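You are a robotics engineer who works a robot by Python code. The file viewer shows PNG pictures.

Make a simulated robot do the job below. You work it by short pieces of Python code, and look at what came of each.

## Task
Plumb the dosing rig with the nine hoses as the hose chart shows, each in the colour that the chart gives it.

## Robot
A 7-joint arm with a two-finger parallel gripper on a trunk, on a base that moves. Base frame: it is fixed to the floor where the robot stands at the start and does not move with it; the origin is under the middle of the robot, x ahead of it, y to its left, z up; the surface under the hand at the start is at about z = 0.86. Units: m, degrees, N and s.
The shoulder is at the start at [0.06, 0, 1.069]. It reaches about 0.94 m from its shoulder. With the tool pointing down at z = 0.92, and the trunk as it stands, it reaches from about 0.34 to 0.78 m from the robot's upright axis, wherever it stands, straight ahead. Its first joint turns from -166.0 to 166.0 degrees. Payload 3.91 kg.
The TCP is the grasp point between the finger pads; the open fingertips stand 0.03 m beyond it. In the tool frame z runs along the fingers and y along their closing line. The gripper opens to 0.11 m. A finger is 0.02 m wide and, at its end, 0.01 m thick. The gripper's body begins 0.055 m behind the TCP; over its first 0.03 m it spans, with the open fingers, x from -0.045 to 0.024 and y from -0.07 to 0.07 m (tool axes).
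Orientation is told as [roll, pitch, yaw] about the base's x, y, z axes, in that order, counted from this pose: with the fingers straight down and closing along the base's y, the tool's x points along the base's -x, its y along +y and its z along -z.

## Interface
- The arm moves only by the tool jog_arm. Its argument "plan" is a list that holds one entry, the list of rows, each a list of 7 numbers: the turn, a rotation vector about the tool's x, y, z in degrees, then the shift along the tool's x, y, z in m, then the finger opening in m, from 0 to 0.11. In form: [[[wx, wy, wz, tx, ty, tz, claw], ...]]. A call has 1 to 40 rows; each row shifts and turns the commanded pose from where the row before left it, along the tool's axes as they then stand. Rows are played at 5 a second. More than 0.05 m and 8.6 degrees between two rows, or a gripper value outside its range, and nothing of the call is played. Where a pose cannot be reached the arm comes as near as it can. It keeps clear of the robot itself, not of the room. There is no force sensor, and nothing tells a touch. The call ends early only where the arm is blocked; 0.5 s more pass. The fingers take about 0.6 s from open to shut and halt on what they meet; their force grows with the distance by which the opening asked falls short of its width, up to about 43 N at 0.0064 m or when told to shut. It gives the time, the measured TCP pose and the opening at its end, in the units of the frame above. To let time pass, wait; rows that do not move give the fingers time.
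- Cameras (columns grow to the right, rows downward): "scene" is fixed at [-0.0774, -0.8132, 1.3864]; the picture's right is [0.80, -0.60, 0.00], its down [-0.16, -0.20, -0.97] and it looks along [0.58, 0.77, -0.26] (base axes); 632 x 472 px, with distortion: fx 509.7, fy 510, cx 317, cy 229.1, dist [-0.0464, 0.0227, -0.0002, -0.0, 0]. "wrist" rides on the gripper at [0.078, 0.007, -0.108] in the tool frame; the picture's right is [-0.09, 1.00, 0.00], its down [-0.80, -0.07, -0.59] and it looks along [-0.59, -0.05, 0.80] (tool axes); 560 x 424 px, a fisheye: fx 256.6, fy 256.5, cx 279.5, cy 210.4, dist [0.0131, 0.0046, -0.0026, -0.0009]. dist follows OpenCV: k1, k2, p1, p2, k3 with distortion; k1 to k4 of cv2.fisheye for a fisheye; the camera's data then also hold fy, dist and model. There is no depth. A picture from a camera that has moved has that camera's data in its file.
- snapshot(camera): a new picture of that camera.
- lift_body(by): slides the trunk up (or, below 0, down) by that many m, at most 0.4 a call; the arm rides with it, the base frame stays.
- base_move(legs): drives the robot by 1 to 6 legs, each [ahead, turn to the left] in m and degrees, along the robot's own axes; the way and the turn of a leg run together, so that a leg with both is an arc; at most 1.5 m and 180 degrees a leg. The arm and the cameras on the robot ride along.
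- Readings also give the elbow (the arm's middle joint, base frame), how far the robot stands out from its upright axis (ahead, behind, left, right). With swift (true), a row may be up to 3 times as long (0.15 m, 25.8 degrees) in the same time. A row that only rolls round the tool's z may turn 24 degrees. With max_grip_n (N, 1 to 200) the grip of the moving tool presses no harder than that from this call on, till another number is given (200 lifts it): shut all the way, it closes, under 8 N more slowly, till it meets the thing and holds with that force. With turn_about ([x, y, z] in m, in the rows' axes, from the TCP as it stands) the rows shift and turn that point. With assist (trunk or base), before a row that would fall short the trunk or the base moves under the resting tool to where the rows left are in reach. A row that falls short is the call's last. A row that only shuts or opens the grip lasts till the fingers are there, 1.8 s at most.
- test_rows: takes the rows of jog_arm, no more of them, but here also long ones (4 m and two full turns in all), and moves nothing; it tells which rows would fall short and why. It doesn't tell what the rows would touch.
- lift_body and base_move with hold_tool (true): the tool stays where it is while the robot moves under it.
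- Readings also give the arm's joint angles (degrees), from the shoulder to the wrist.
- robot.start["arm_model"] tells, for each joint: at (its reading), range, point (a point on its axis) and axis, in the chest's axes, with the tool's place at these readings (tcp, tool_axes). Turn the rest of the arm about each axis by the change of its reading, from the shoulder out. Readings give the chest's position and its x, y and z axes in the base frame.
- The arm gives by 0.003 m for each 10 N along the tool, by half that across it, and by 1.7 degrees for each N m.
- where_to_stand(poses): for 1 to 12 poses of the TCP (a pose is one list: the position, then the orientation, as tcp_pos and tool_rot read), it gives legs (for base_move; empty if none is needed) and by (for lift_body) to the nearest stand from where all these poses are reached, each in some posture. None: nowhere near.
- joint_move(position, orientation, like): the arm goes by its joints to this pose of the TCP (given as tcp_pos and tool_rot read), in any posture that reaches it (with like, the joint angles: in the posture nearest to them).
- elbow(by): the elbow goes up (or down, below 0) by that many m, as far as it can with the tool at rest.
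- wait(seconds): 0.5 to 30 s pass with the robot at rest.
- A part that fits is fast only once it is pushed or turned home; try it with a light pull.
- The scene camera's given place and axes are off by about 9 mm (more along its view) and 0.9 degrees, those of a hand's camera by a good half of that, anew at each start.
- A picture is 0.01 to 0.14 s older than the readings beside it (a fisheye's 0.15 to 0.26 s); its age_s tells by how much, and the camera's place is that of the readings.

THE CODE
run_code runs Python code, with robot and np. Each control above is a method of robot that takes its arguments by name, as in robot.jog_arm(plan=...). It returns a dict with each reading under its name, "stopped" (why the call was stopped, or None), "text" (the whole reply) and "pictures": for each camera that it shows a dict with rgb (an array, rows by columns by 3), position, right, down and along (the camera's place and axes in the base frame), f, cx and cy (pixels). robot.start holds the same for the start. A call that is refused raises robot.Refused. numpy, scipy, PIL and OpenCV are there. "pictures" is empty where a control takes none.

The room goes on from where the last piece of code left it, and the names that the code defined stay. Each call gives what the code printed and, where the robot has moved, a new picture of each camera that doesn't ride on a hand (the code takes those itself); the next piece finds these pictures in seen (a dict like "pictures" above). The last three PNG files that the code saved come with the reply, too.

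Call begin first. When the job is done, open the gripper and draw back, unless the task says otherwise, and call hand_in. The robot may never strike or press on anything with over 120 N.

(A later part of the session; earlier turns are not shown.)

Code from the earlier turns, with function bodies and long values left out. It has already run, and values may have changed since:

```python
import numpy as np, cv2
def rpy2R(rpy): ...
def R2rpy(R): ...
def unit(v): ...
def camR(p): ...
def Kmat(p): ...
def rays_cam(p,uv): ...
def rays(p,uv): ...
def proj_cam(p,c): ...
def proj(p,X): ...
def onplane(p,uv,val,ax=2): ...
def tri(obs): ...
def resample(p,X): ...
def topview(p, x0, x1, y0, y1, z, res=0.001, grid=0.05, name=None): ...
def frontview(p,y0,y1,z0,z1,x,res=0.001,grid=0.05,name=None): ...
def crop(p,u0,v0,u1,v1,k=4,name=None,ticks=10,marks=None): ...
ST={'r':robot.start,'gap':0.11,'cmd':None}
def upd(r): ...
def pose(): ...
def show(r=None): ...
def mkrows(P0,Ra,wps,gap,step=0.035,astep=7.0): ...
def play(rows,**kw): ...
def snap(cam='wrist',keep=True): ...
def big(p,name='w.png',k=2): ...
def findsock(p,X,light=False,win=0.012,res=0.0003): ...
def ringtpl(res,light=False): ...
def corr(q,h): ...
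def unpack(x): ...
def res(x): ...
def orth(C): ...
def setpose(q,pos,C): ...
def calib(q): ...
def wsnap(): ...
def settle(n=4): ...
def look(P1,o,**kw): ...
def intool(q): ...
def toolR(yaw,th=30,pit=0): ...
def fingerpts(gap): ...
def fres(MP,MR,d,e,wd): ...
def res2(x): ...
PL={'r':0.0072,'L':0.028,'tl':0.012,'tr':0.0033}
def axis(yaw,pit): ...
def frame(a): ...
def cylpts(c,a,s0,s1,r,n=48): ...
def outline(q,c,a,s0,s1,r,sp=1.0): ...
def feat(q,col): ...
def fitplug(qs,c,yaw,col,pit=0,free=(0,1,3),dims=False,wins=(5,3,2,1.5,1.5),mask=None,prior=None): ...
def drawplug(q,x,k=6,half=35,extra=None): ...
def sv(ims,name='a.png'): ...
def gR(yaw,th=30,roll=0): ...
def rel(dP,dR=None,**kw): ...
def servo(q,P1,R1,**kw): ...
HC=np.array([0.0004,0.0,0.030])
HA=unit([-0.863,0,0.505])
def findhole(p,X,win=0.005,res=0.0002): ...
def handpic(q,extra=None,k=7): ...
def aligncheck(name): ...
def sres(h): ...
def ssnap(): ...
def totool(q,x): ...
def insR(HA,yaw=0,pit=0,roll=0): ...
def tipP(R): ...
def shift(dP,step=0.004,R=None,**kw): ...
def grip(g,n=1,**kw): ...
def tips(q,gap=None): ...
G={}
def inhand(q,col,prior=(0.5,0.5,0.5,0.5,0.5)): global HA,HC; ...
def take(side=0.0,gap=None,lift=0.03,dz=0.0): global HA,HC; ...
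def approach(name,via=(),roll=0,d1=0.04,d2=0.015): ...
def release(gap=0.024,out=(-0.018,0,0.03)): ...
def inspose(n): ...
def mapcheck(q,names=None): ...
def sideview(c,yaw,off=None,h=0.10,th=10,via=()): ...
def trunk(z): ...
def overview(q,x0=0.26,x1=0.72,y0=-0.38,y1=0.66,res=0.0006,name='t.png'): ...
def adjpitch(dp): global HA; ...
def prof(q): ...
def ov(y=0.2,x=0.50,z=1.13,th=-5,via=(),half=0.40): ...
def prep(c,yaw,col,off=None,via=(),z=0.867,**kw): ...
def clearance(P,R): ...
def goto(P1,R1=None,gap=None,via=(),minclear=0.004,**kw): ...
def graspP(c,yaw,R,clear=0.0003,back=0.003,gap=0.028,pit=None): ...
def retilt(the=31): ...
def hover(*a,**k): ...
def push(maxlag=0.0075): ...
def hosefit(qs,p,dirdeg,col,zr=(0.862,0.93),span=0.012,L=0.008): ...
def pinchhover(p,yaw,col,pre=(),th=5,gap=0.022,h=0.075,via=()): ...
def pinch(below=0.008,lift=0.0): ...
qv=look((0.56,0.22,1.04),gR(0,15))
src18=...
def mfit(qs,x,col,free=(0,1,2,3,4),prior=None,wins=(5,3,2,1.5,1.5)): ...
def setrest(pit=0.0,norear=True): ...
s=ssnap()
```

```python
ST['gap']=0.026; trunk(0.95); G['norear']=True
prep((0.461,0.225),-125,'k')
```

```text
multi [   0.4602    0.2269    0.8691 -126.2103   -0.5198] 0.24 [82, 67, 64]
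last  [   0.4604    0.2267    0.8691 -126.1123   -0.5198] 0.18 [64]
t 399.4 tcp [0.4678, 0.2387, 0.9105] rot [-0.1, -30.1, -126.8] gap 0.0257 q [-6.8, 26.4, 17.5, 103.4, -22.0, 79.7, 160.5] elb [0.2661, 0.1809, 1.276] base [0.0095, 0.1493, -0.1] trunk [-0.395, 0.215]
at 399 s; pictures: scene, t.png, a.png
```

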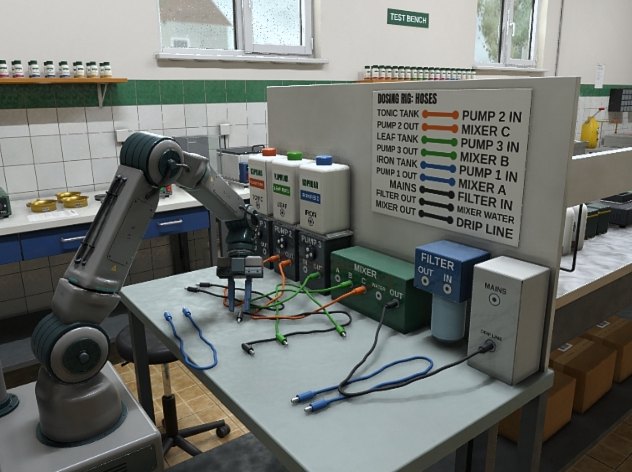

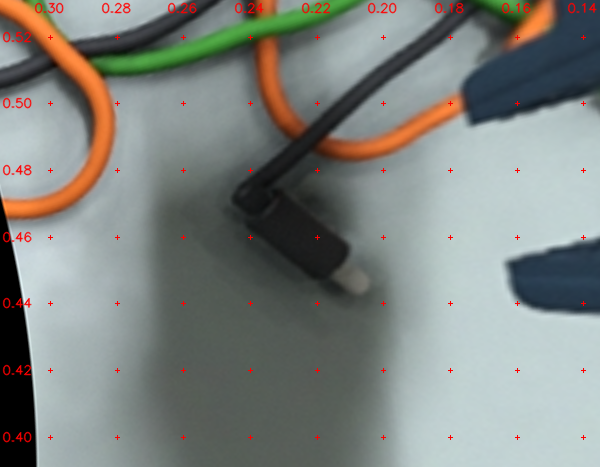

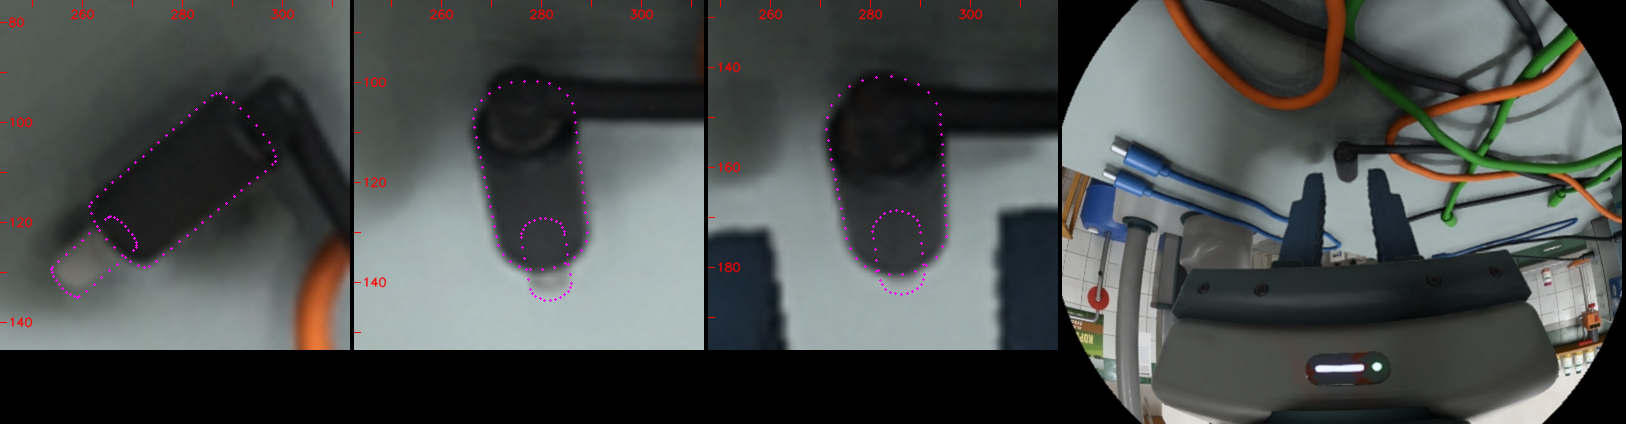

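```python
src19=r'''
_drawplug=drawplug
def drawplug(q,x,k=6,half=35,extra=None):
    a=axis(x[3],x[4]); ring=proj(q,cylpts(x[:3],a,-x[6]/2,-x[6]/2,x[5],16)[:16])
    im=_drawplug(q,x,k,half,extra); c=proj(q,x[:3])[0]; H,W=q['rgb'].shape[:2]
    u0=int(np.clip(c[0]-half,0,W-2*half)); v0=int(np.clip(c[1]-half,0,H-2*half))
    for u,v in ring: cv2.circle(im,(int(round((u-u0+.5)*k-.5)),int(round((v-v0+.5)*k-.5))),1,(0,255,255),-1)
    return im
_handpic=handpic
def handpic(q,extra=None,k=7):
    im=_handpic(q,extra,k)
    for u,v in proj(intool(q),cylpts(HC,HA,-0.013,-0.013,PL['r'],16)[:16]): cv2.circle(im,(int(round((u-250+.5)*k-.5)),int(round((v-150+.5)*k-.5))),1,(0,255,255),-1)
    return im
'''
open('h19.py','w').write(src19); exec(src19)
setrest(-8); ST['gap']=0.021; retilt(32); take()
```

```text
[   0.4602    0.2269    0.8688 -125.4158   -8.    ] 0.11 [79]
[   0.4588    0.2251    0.8688 -126.3026   -8.    ] 0.08 [65]
[   0.4586    0.2242    0.8688 -126.5618   -8.    ] 0.2 [59]
last  [   0.4601    0.226     0.8688 -125.5374   -8.    ] 0.13 [58]
down: off by [ 1.  -0.2  0.8]
x3 [   0.46      0.2249    0.8688 -126.8858   -8.    ] 0.21 [59]
in tool [-0.0008 -0.0003  0.0286] [-0.8459 -0.0201  0.5329]
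t 404.7 tcp [0.4659, 0.2341, 0.9241] rot [-0.1, -24.2, -125.7] gap 0.0134 q [-4.8, 22.0, 17.7, 105.7, -19.6, 75.5, 156.8] elb [0.2378, 0.1724, 1.2886] base [0.0095, 0.1493, -0.1] trunk [-0.395, 0.215]  
in hand change mm [0.4 0.  0. ] pitch -0.4 0.16 [19]
at 405 s; pictures: scene, d.png, a.png
```

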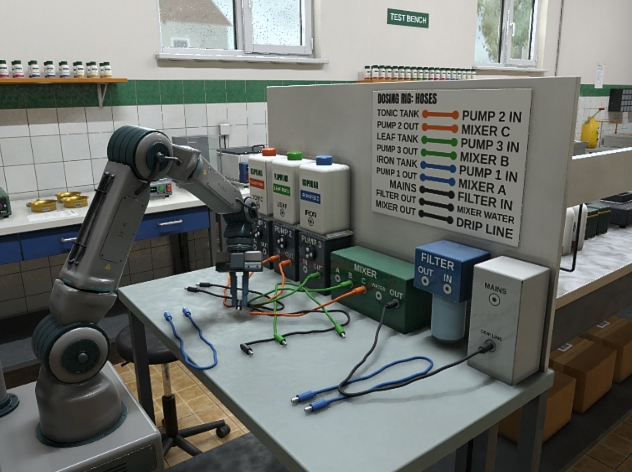

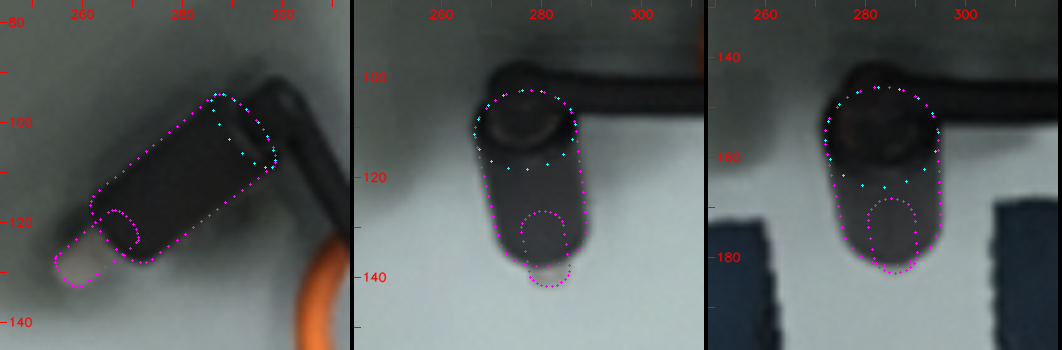

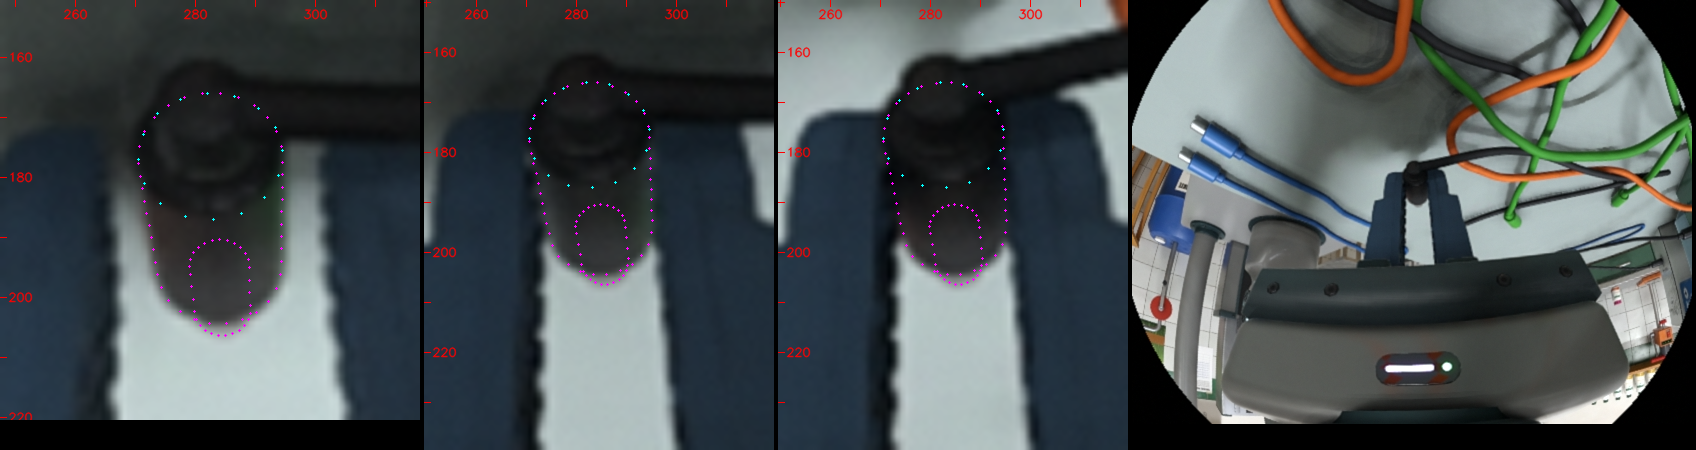

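```python
goto((0.47,-0.03,1.02),gR(-60,28),via=[((0.46,0.14,0.99),gR(-105,26))],step=0.02,fix=0); settle(); show()
s=ssnap(); crop(s,140,220,440,420,k=4,name='s.png');
```

```text
t 409.6 tcp [0.4705, -0.0284, 1.0208] rot [-0.1, -28.0, -60.1] gap 0.0134 q [19.1, 0.5, 4.4, 117.2, -28.0, 45.4, 62.2] elb [0.1078, 0.1384, 1.3287] base [0.0095, 0.1493, -0.1] trunk [-0.395, 0.215]
at 410 s; pictures: scene, s.png
```

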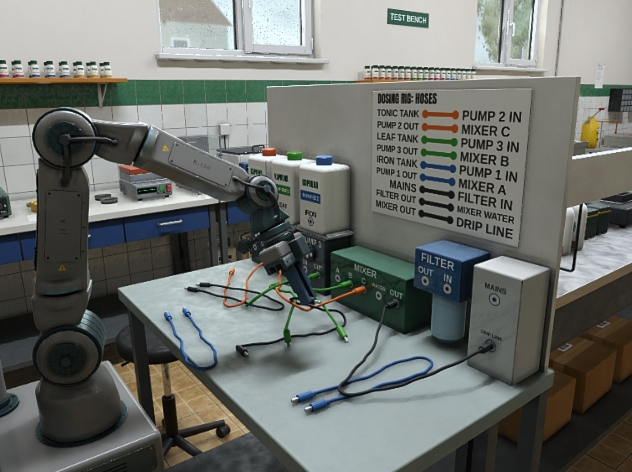

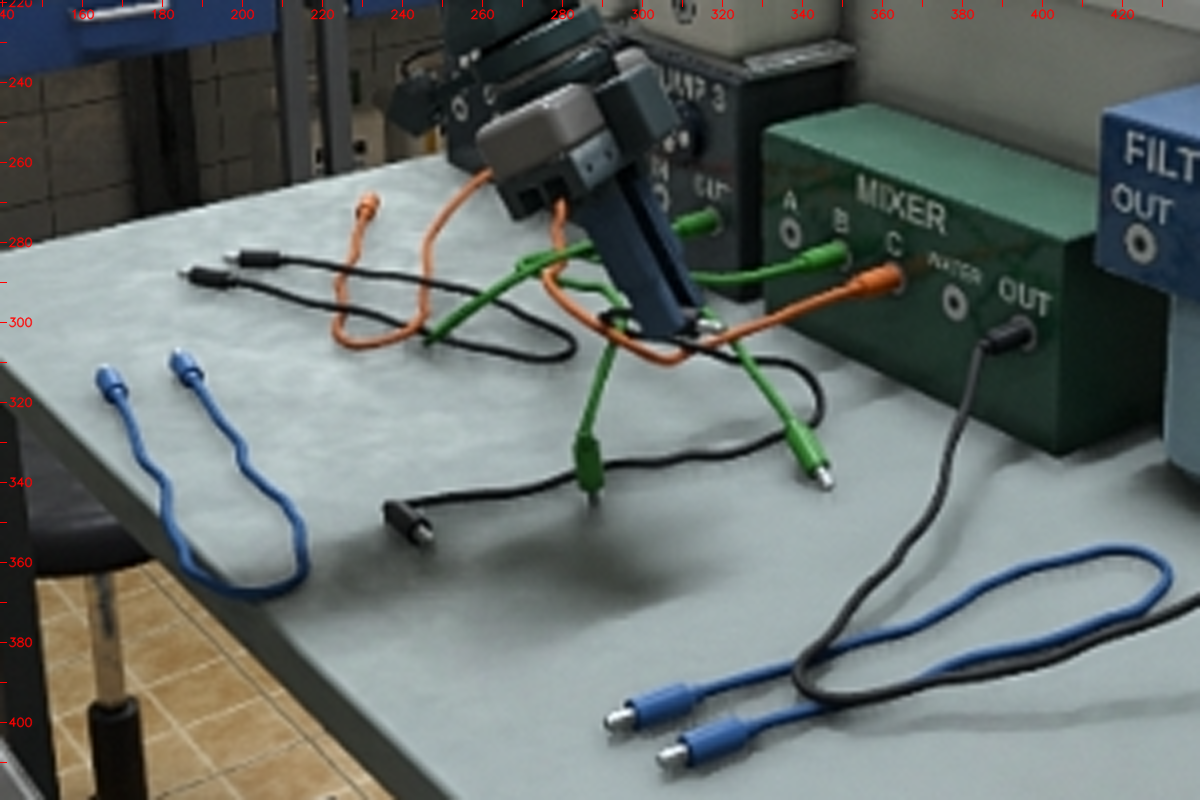

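```python
s1=crop(ssnap(),180,240,460,420,k=3)
goto((0.50,-0.12,0.985),gR(-55,28),step=0.012,fix=0); settle(); show()
s2=crop(ssnap(),180,240,460,420,k=3); sv([s1,s2],'s.png'); big(wsnap())
```

```text
t 413.7 tcp [0.5002, -0.1191, 0.9836] rot [0.4, -28.1, -55.1] gap 0.0134 q [30.8, 10.4, 4.7, 111.5, -23.8, 35.1, 45.3] elb [0.1623, 0.0961, 1.3164] base [0.0095, 0.1493, -0.1] trunk [-0.395, 0.215]
at 414 s; pictures: scene, s.png, w.png
```

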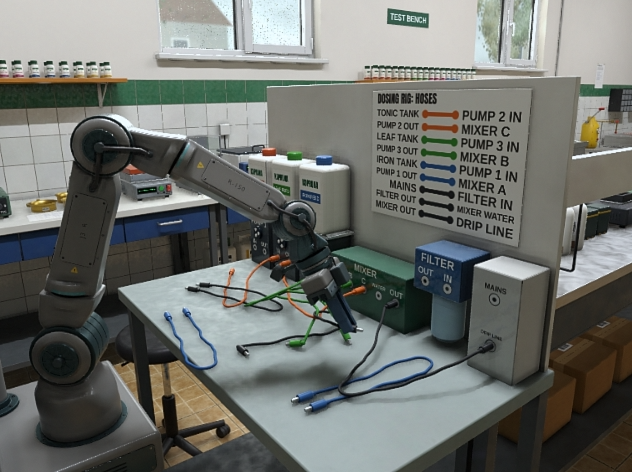

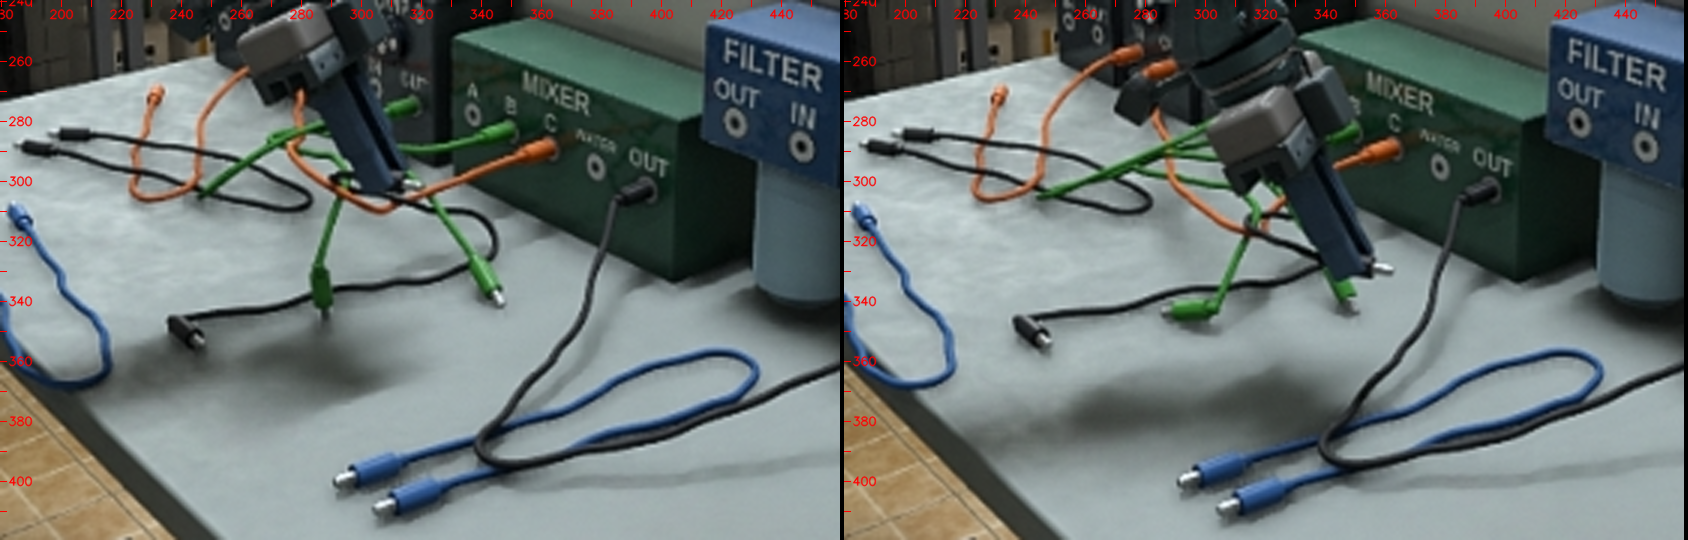

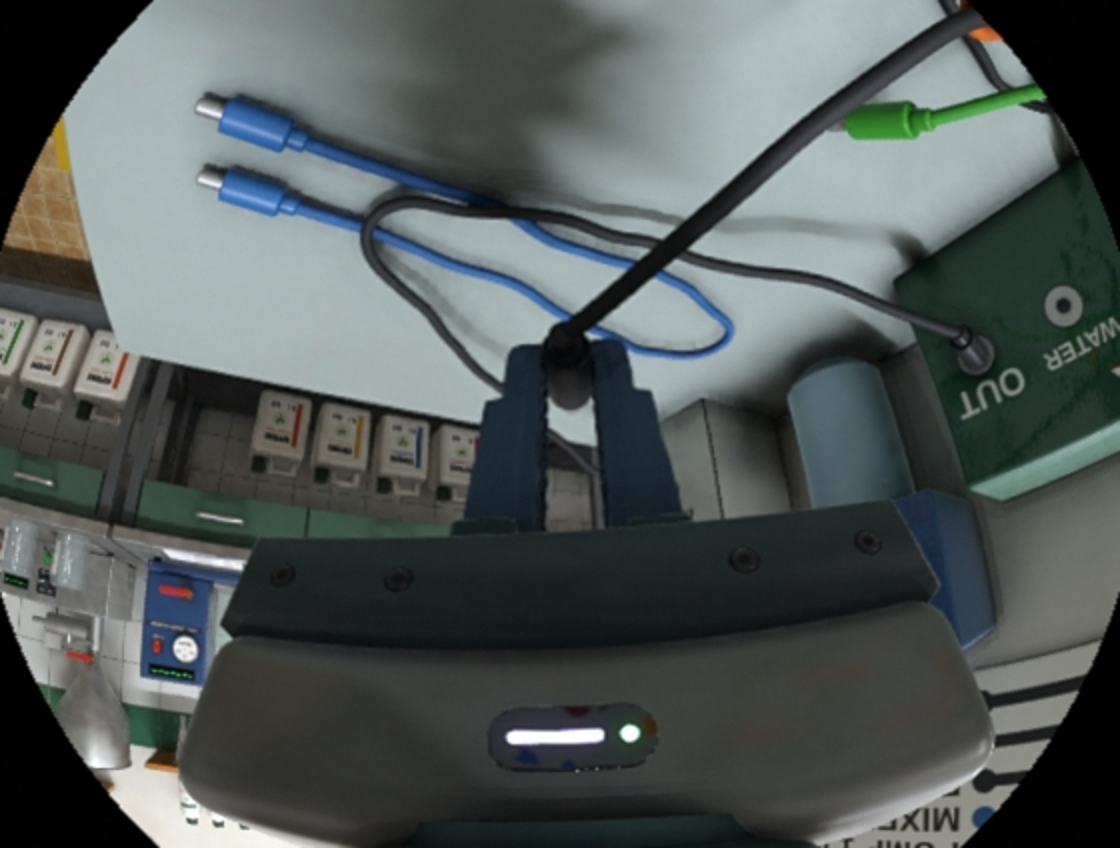

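```python
q=look((0.52,-0.08,1.0),gR(20,10),step=0.015)
big(q); crop(ssnap(),230,250,400,370,k=7,name='s.png');
```

```text
t 416.8 tcp [0.5214, -0.0815, 1.0008] rot [0.1, -9.6, 20.2] gap 0.0134 q [47.2, 18.3, 22.1, 95.4, 0.3, 60.9, -46.9] elb [0.1816, 0.0442, 1.2982] base [0.0095, 0.1493, -0.1] trunk [-0.395, 0.215]
at 417 s; pictures: scene, w.png, s.png
```

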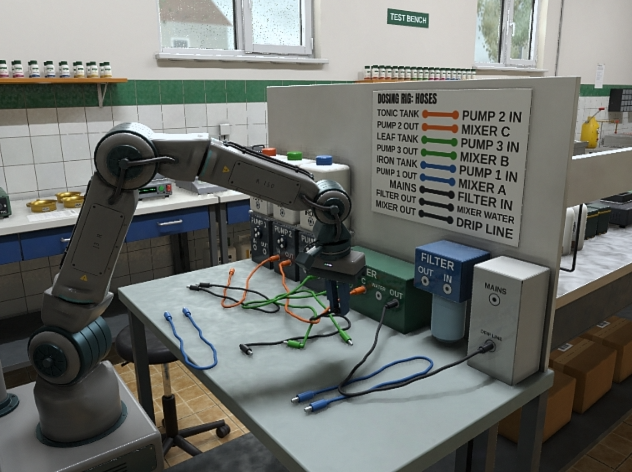

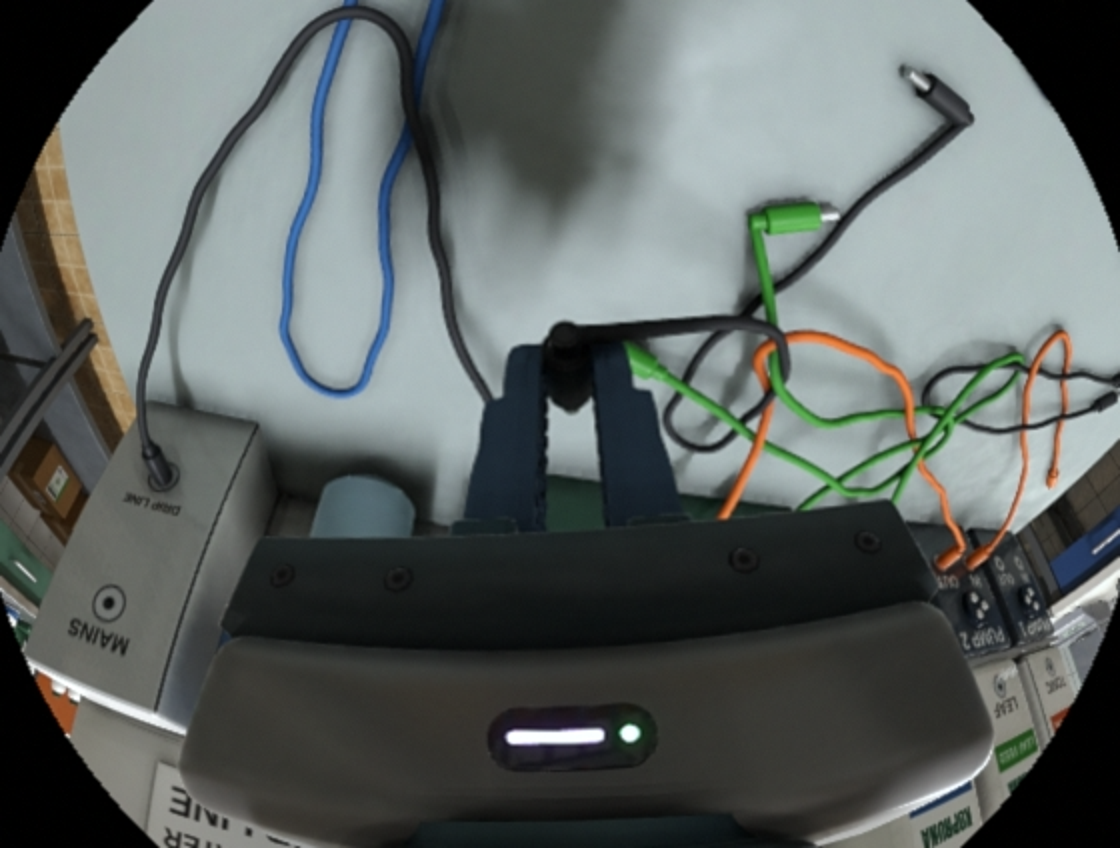

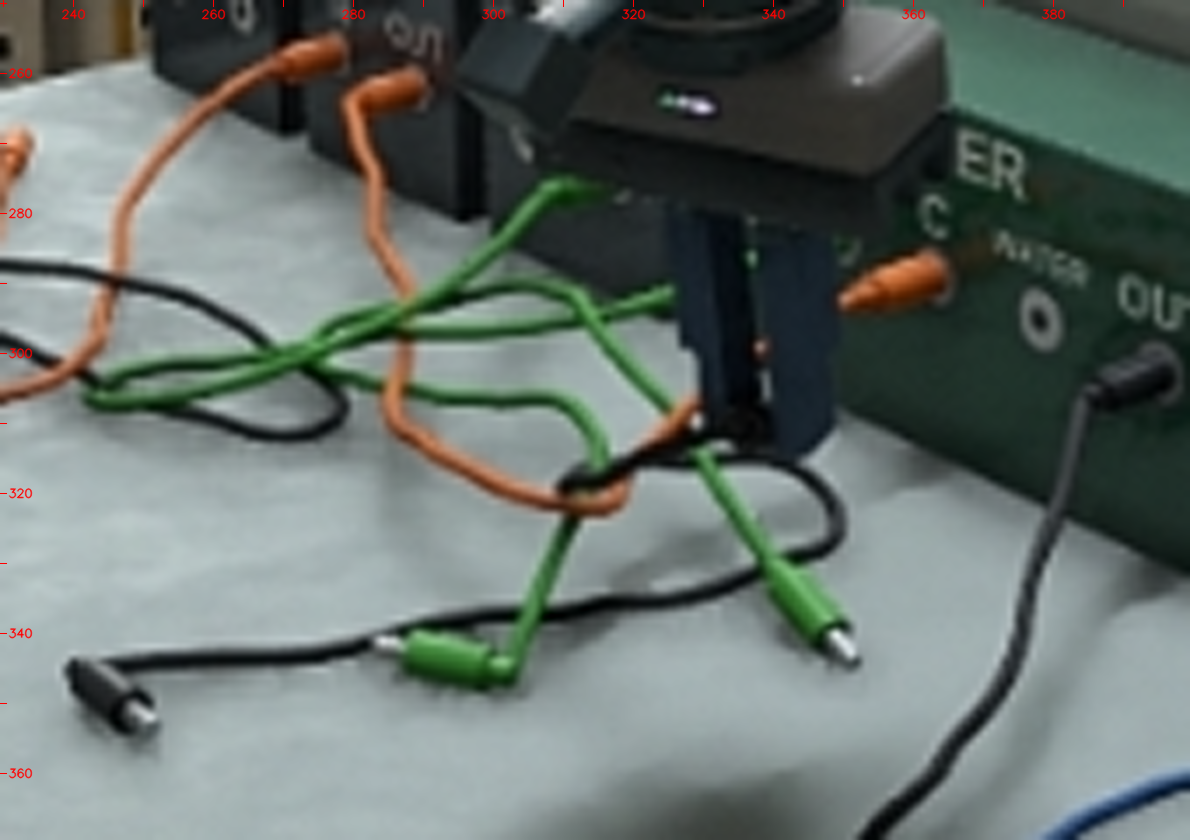

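```python
ims=[];ws=[]
for P1 in ((0.48,-0.13,0.99),(0.46,-0.17,0.99),(0.45,-0.21,0.99)):
    goto(P1,gR(10,15),step=0.008,fix=0); settle(); print(np.round((pose()[0]-P1)*1000,1),ST['r']['finger_gap'])
    ims.append(crop(ssnap(),220,240,420,400,k=3)); ws.append(wsnap()['rgb'])
sv(ims,'s.png'); sv(ws,'w.png')
```

```text
[ 0.7  1.4 -1. ] 0.0134
[-1.5 -0.4 -1.3] 0.0134
[-0.4 -0.2  1. ] 0.0134
at 425 s; pictures: scene, s.png, w.png
```

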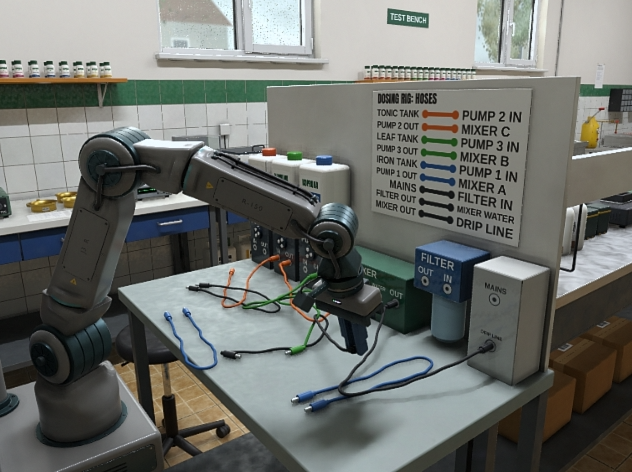

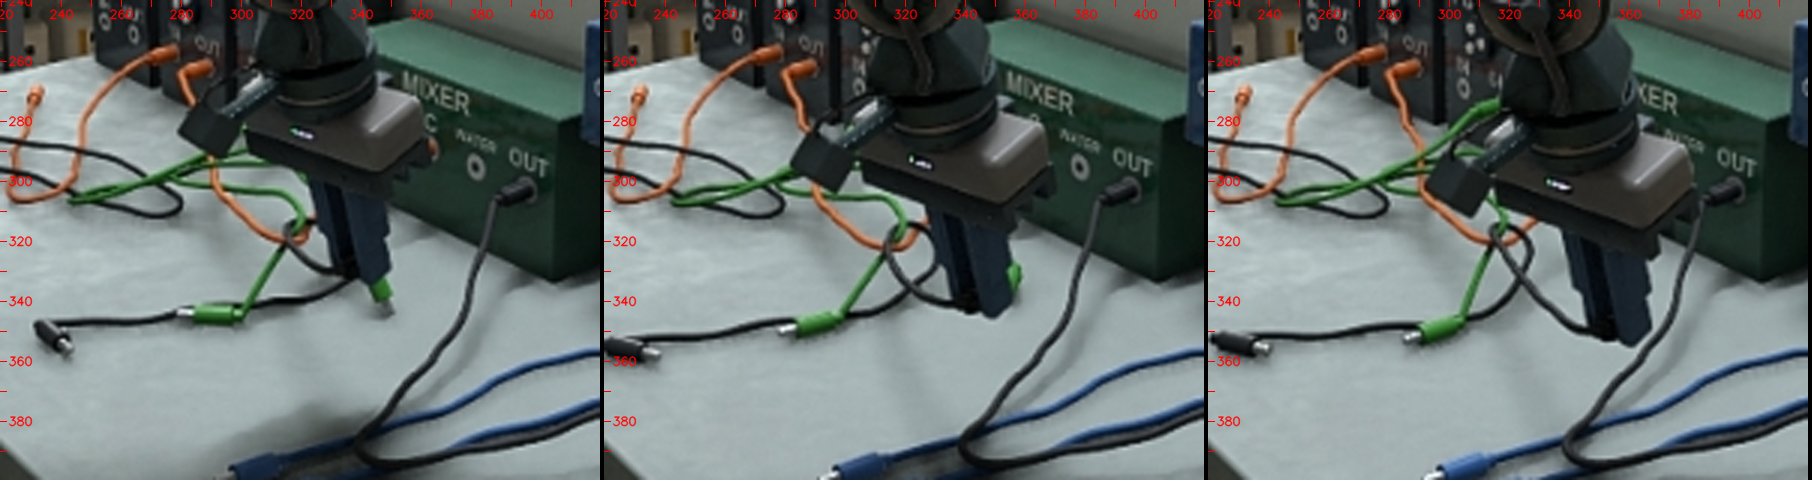

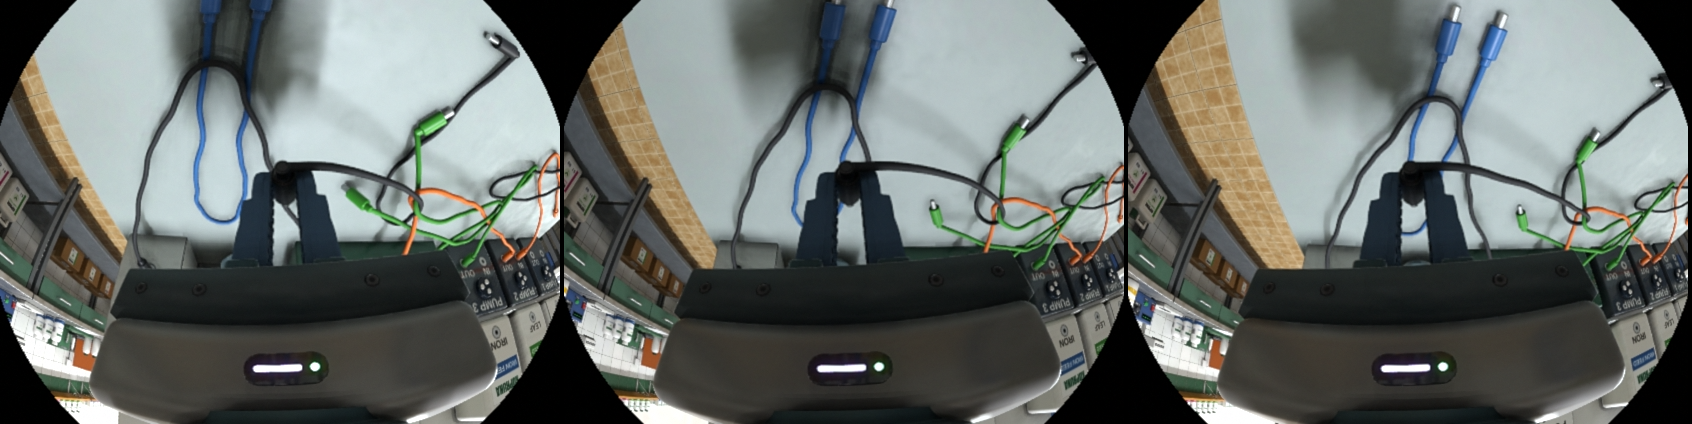

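```python
trunk(1.05)
ims=[]
for P1,R1 in (((0.45,-0.28,1.02),gR(-10,25)),((0.45,-0.35,1.05),gR(-30,35)),((0.45,-0.42,1.08),gR(-45,45))):
    goto(P1,R1,step=0.01,fix=0); settle(); print(np.round((pose()[0]-P1)*1000,1),ST['r']['finger_gap'])
    ims.append(crop(ssnap(),220,240,480,420,k=2))
sv(ims,'s.png'); show()
```

```text
[ 0.2 -0.3  1.8] 0.0134
[-1.4 -0.7 -0.1] 0.0134
[-1.3 -0.7  1.5] 0.0134
t 439.2 tcp [0.4487, -0.4207, 1.0815] rot [0.1, -44.7, -45.1] gap 0.0134 q [62.7, 29.7, 5.4, 89.3, 22.9, 18.9, -32.9] elb [0.171, -0.0458, 1.361] base [0.0095, 0.1493, -0.1] trunk [-0.496, 0.114]
at 439 s; pictures: scene, s.png
```

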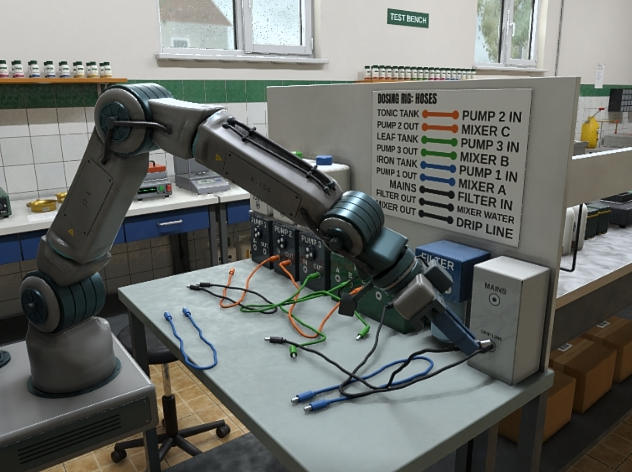

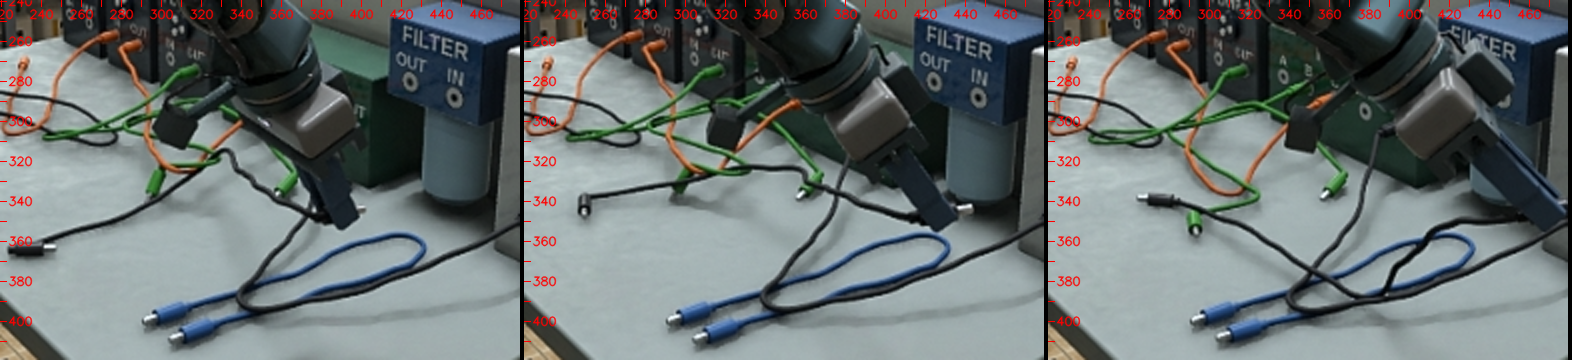

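```python
goto((0.50,-0.37,1.22),gR(-25,38),step=0.02,fix=0); settle(); s1=crop(ssnap(),220,240,520,440,k=3)
approach('MAINS',via=[((0.60,-0.31,1.08),gR(-5,32))],d2=0.022)
sv([s1,crop(ssnap(),220,240,520,440,k=3)],'s.png')
```

```text
MAINS hole-map [ 0.  -0.2 -0.4] score 0.98 hole-tip [39.7 -1.3  0.3] axis yaw 0.2 pitch -0.2
MAINS hole-map [ 0.  -0.6  0. ] score 0.87 hole-tip [22.2 -0.4 -0.1] axis yaw 0.2 pitch 0.1
t 447.4 tcp [0.6499, -0.3041, 1.0446] rot [-0.3, -32.3, 0.3] gap 0.0134 q [50.3, 48.5, 14.2, 58.2, 14.1, 50.6, -50.1] elb [0.2756, -0.0878, 1.278] base [0.0095, 0.1493, -0.1] trunk [-0.496, 0.114]  
in hand change mm [-0.  0.  0.] pitch 0.0 0.04 [9]
at 447 s; pictures: scene, b.png, s.png
```

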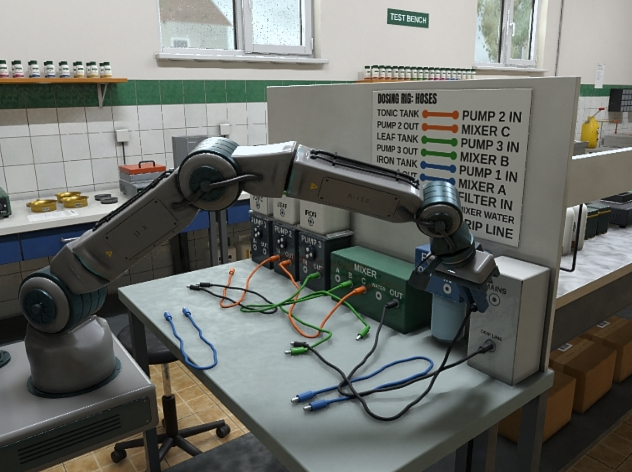

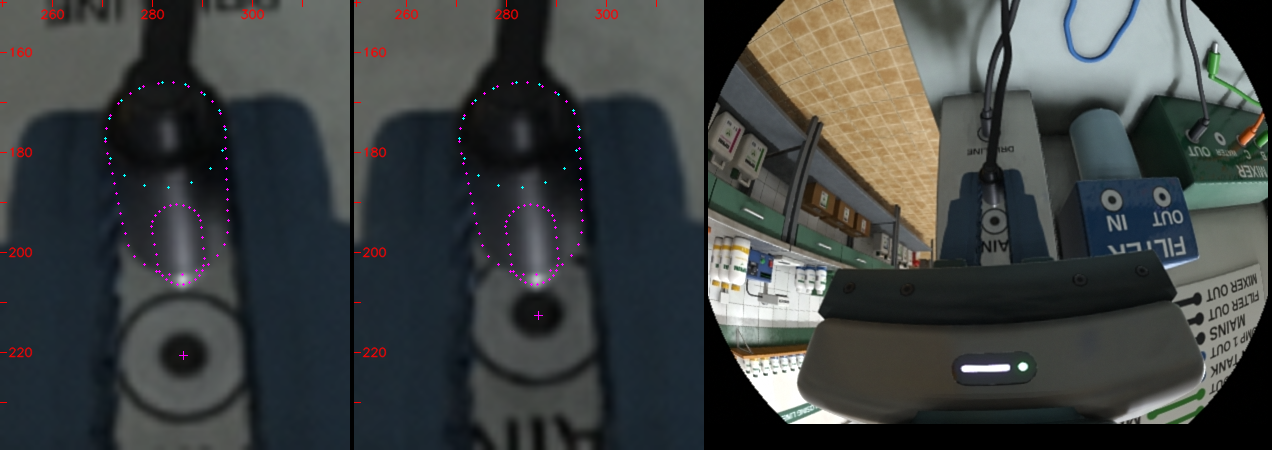

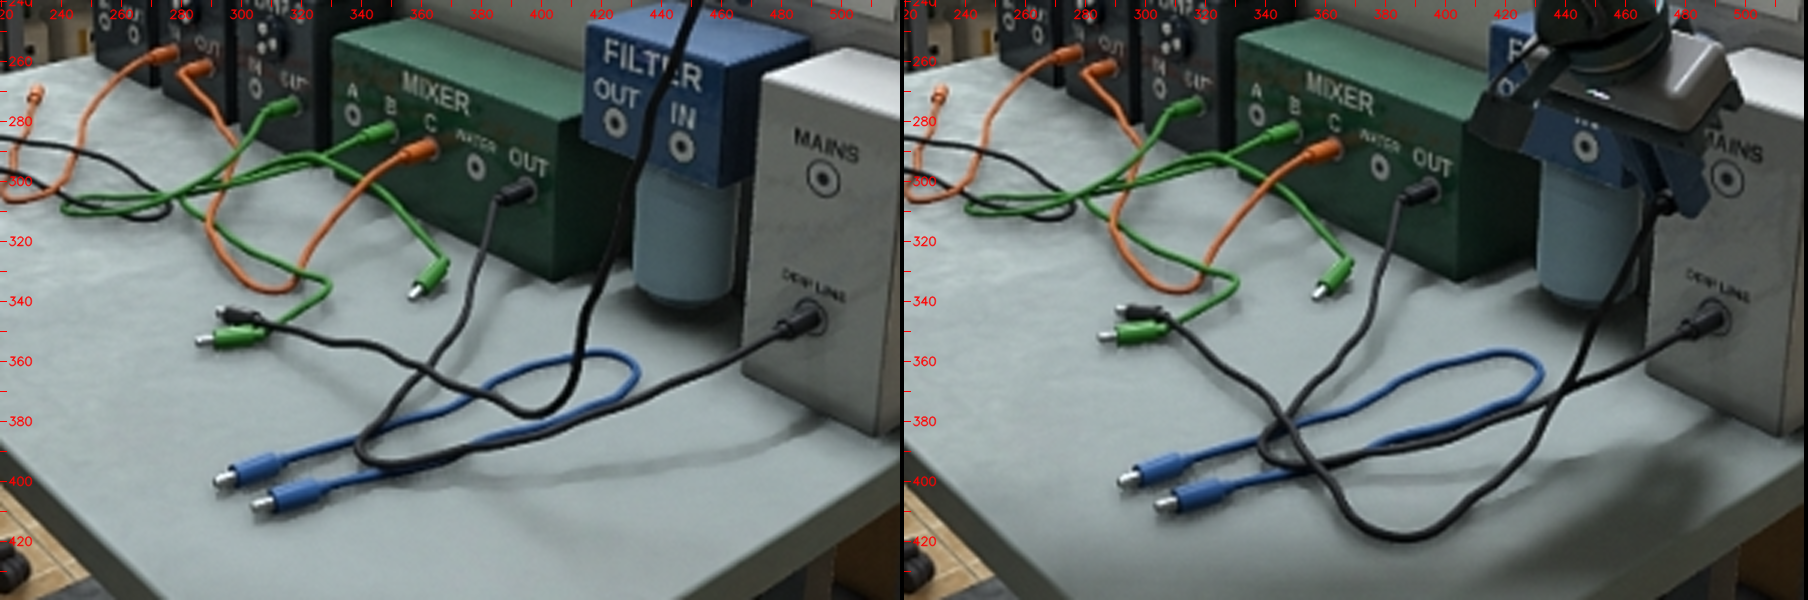

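```python
def pivot(dp,s=-0.004):
    global HC,HA
    p=HC+HA*s; HA=insR(HA).T@axis(0,dp); HC=p-HA*s
pivot(4.0)
approach('MAINS',d1=0.035,d2=0.022)
if push(): release()
```

```text
MAINS hole-map [ 0.   0.2 -0.6] score 0.97 hole-tip [35.5 -1.  -0.5] axis yaw -0.1 pitch 0.1
MAINS hole-map [ 0.  -0.2 -1. ] score 0.96 hole-tip [22.1 -0.1  0.2] axis yaw -0.2 pitch 0.2
t 451.0 tcp [0.6514, -0.3027, 1.044] rot [0.3, -28.4, -0.3] gap 0.0134 q [47.9, 50.4, 11.7, 53.0, 11.7, 56.4, -46.6] elb [0.2847, -0.0819, 1.2636] base [0.0095, 0.1493, -0.1] trunk [-0.496, 0.114]  
in hand change mm [-0.2  0.  -0.8] pitch -0.3 0.08 [9]
 cmd 5.0 depth 4.1 lag [ 0.9  0.5 -1. ] [-0.1, -28.0, 0.1] 0.0134 
 cmd 16.5 depth 11.0 lag [ 5.5  0.4 -1.2] [0.1, -27.6, 0.0] 0.0134 
 cmd 18.5 depth 13.1 lag [ 5.4  0.1 -1.5] [0.0, -27.6, 0.0] 0.0134 
 cmd 20.5 depth 13.2 lag [ 7.3  0.1 -1.5] [0.1, -27.6, 0.1] 0.0134 
 cmd 11.2 depth 14.2 lag [-3.  -0.  -0.8] [-0.3, -28.5, 0.0] 0.0134 
 cmd 13.2 depth 14.3 lag [-1.1  0.1 -1. ] [-0.1, -28.4, 0.0] 0.0134 
HOME
seated: centre off mm [10.  -0.9  0. ] 0.28 [35]
at 464 s; pictures: scene, b.png, c.png
```

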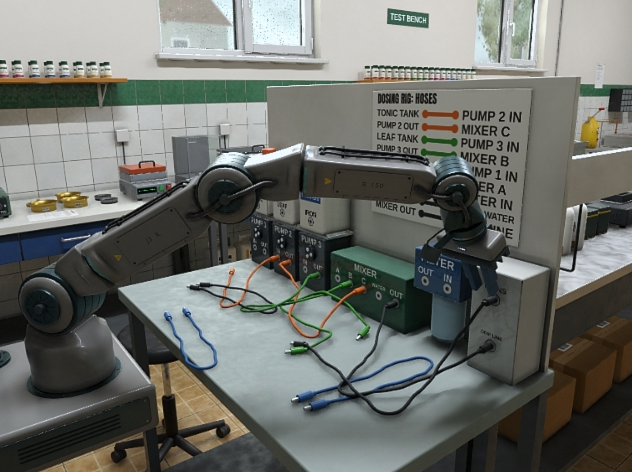

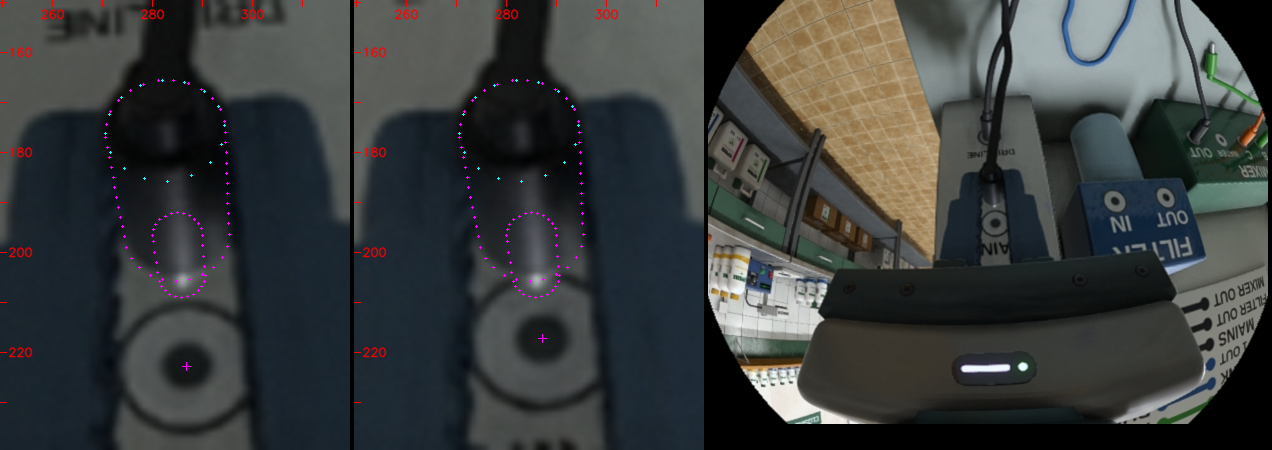

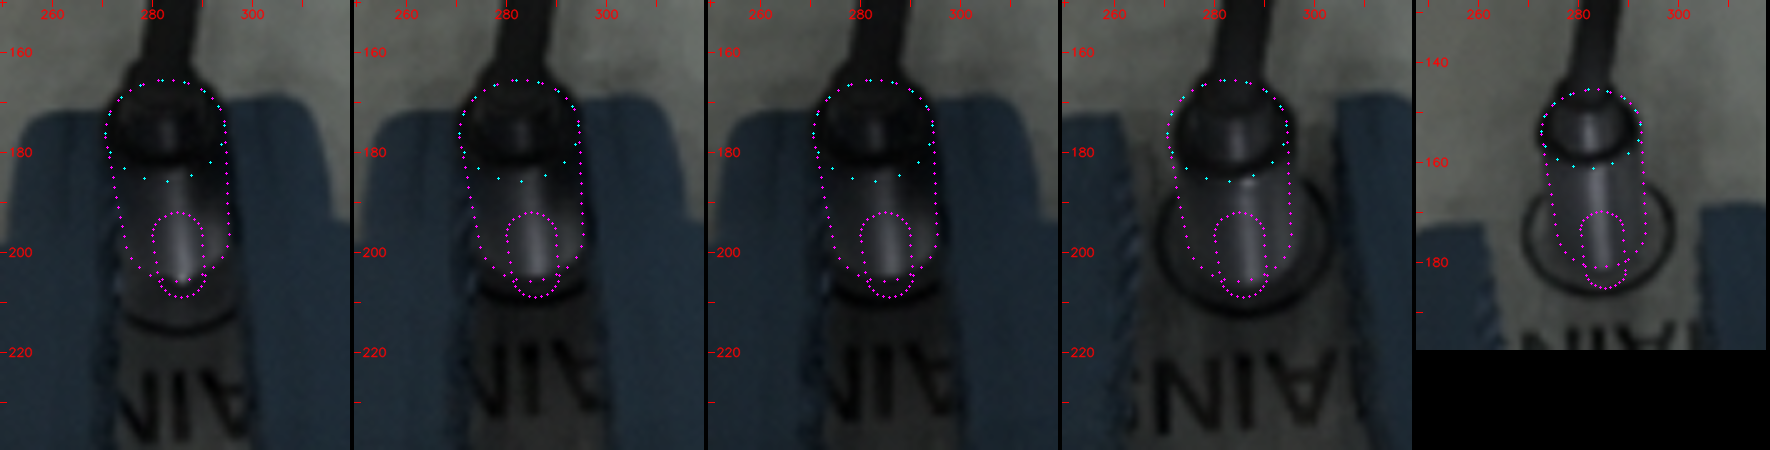

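```python
goto((0.56,-0.22,1.12),gR(0,25),fix=0); trunk(0.97)
ST['gap']=0.11; qo=ov(0.05,z=1.13,th=-5,x=0.52)
```

```text
at 471 s; pictures: scene, t.png
```

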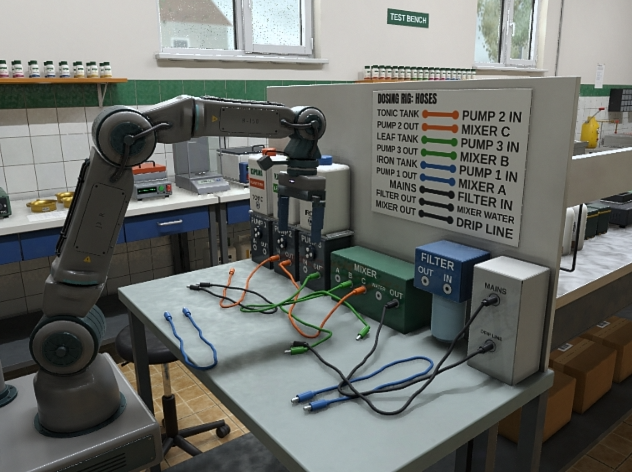

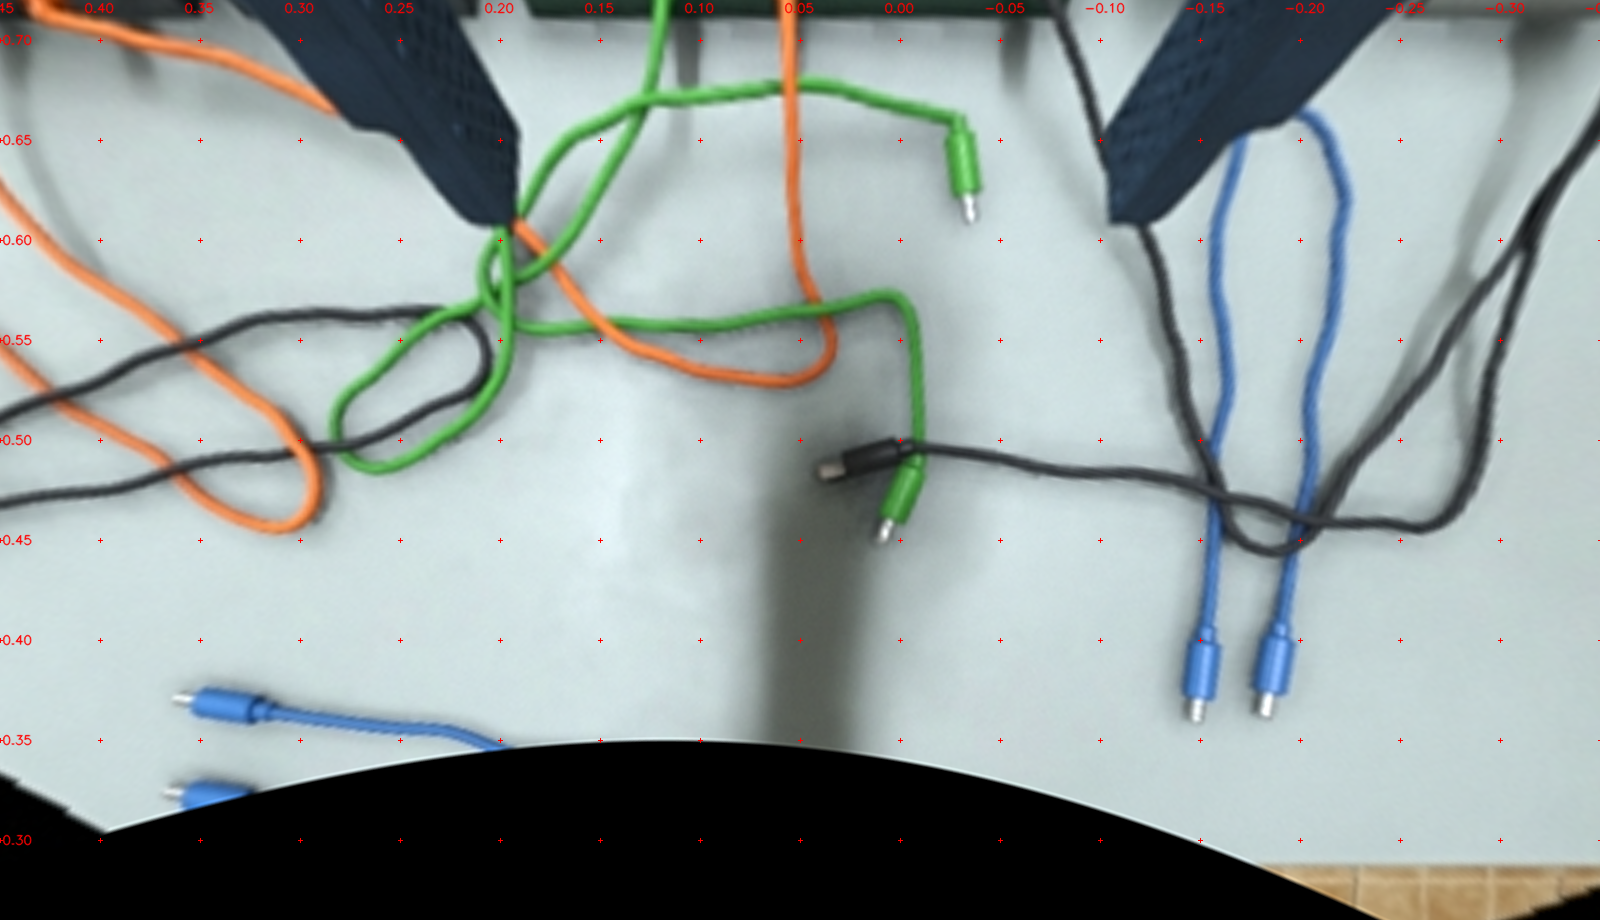

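```python
ST['gap']=0.026; G['norear']=False
prep((0.492,0.014),105,'k',th=18,pit=-12,z=0.87,gap=0.021)
```

```text
multi [  0.4914   0.0149   0.871  105.3033  -7.4191] 0.35 [73, 79, 81]
last  [  0.4912   0.015    0.871  104.722   -7.4191] 0.13 [81]
t 477.6 tcp [0.4938, 0.0064, 0.912] rot [-0.2, -17.6, 105.8] gap 0.0209 q [47.6, 27.5, 29.9, 104.6, 1.4, 61.3, -126.0] elb [0.2192, 0.011, 1.2939] base [0.0095, 0.1493, -0.1] trunk [-0.415, 0.195]
at 478 s; pictures: scene, t.png, a.png
```

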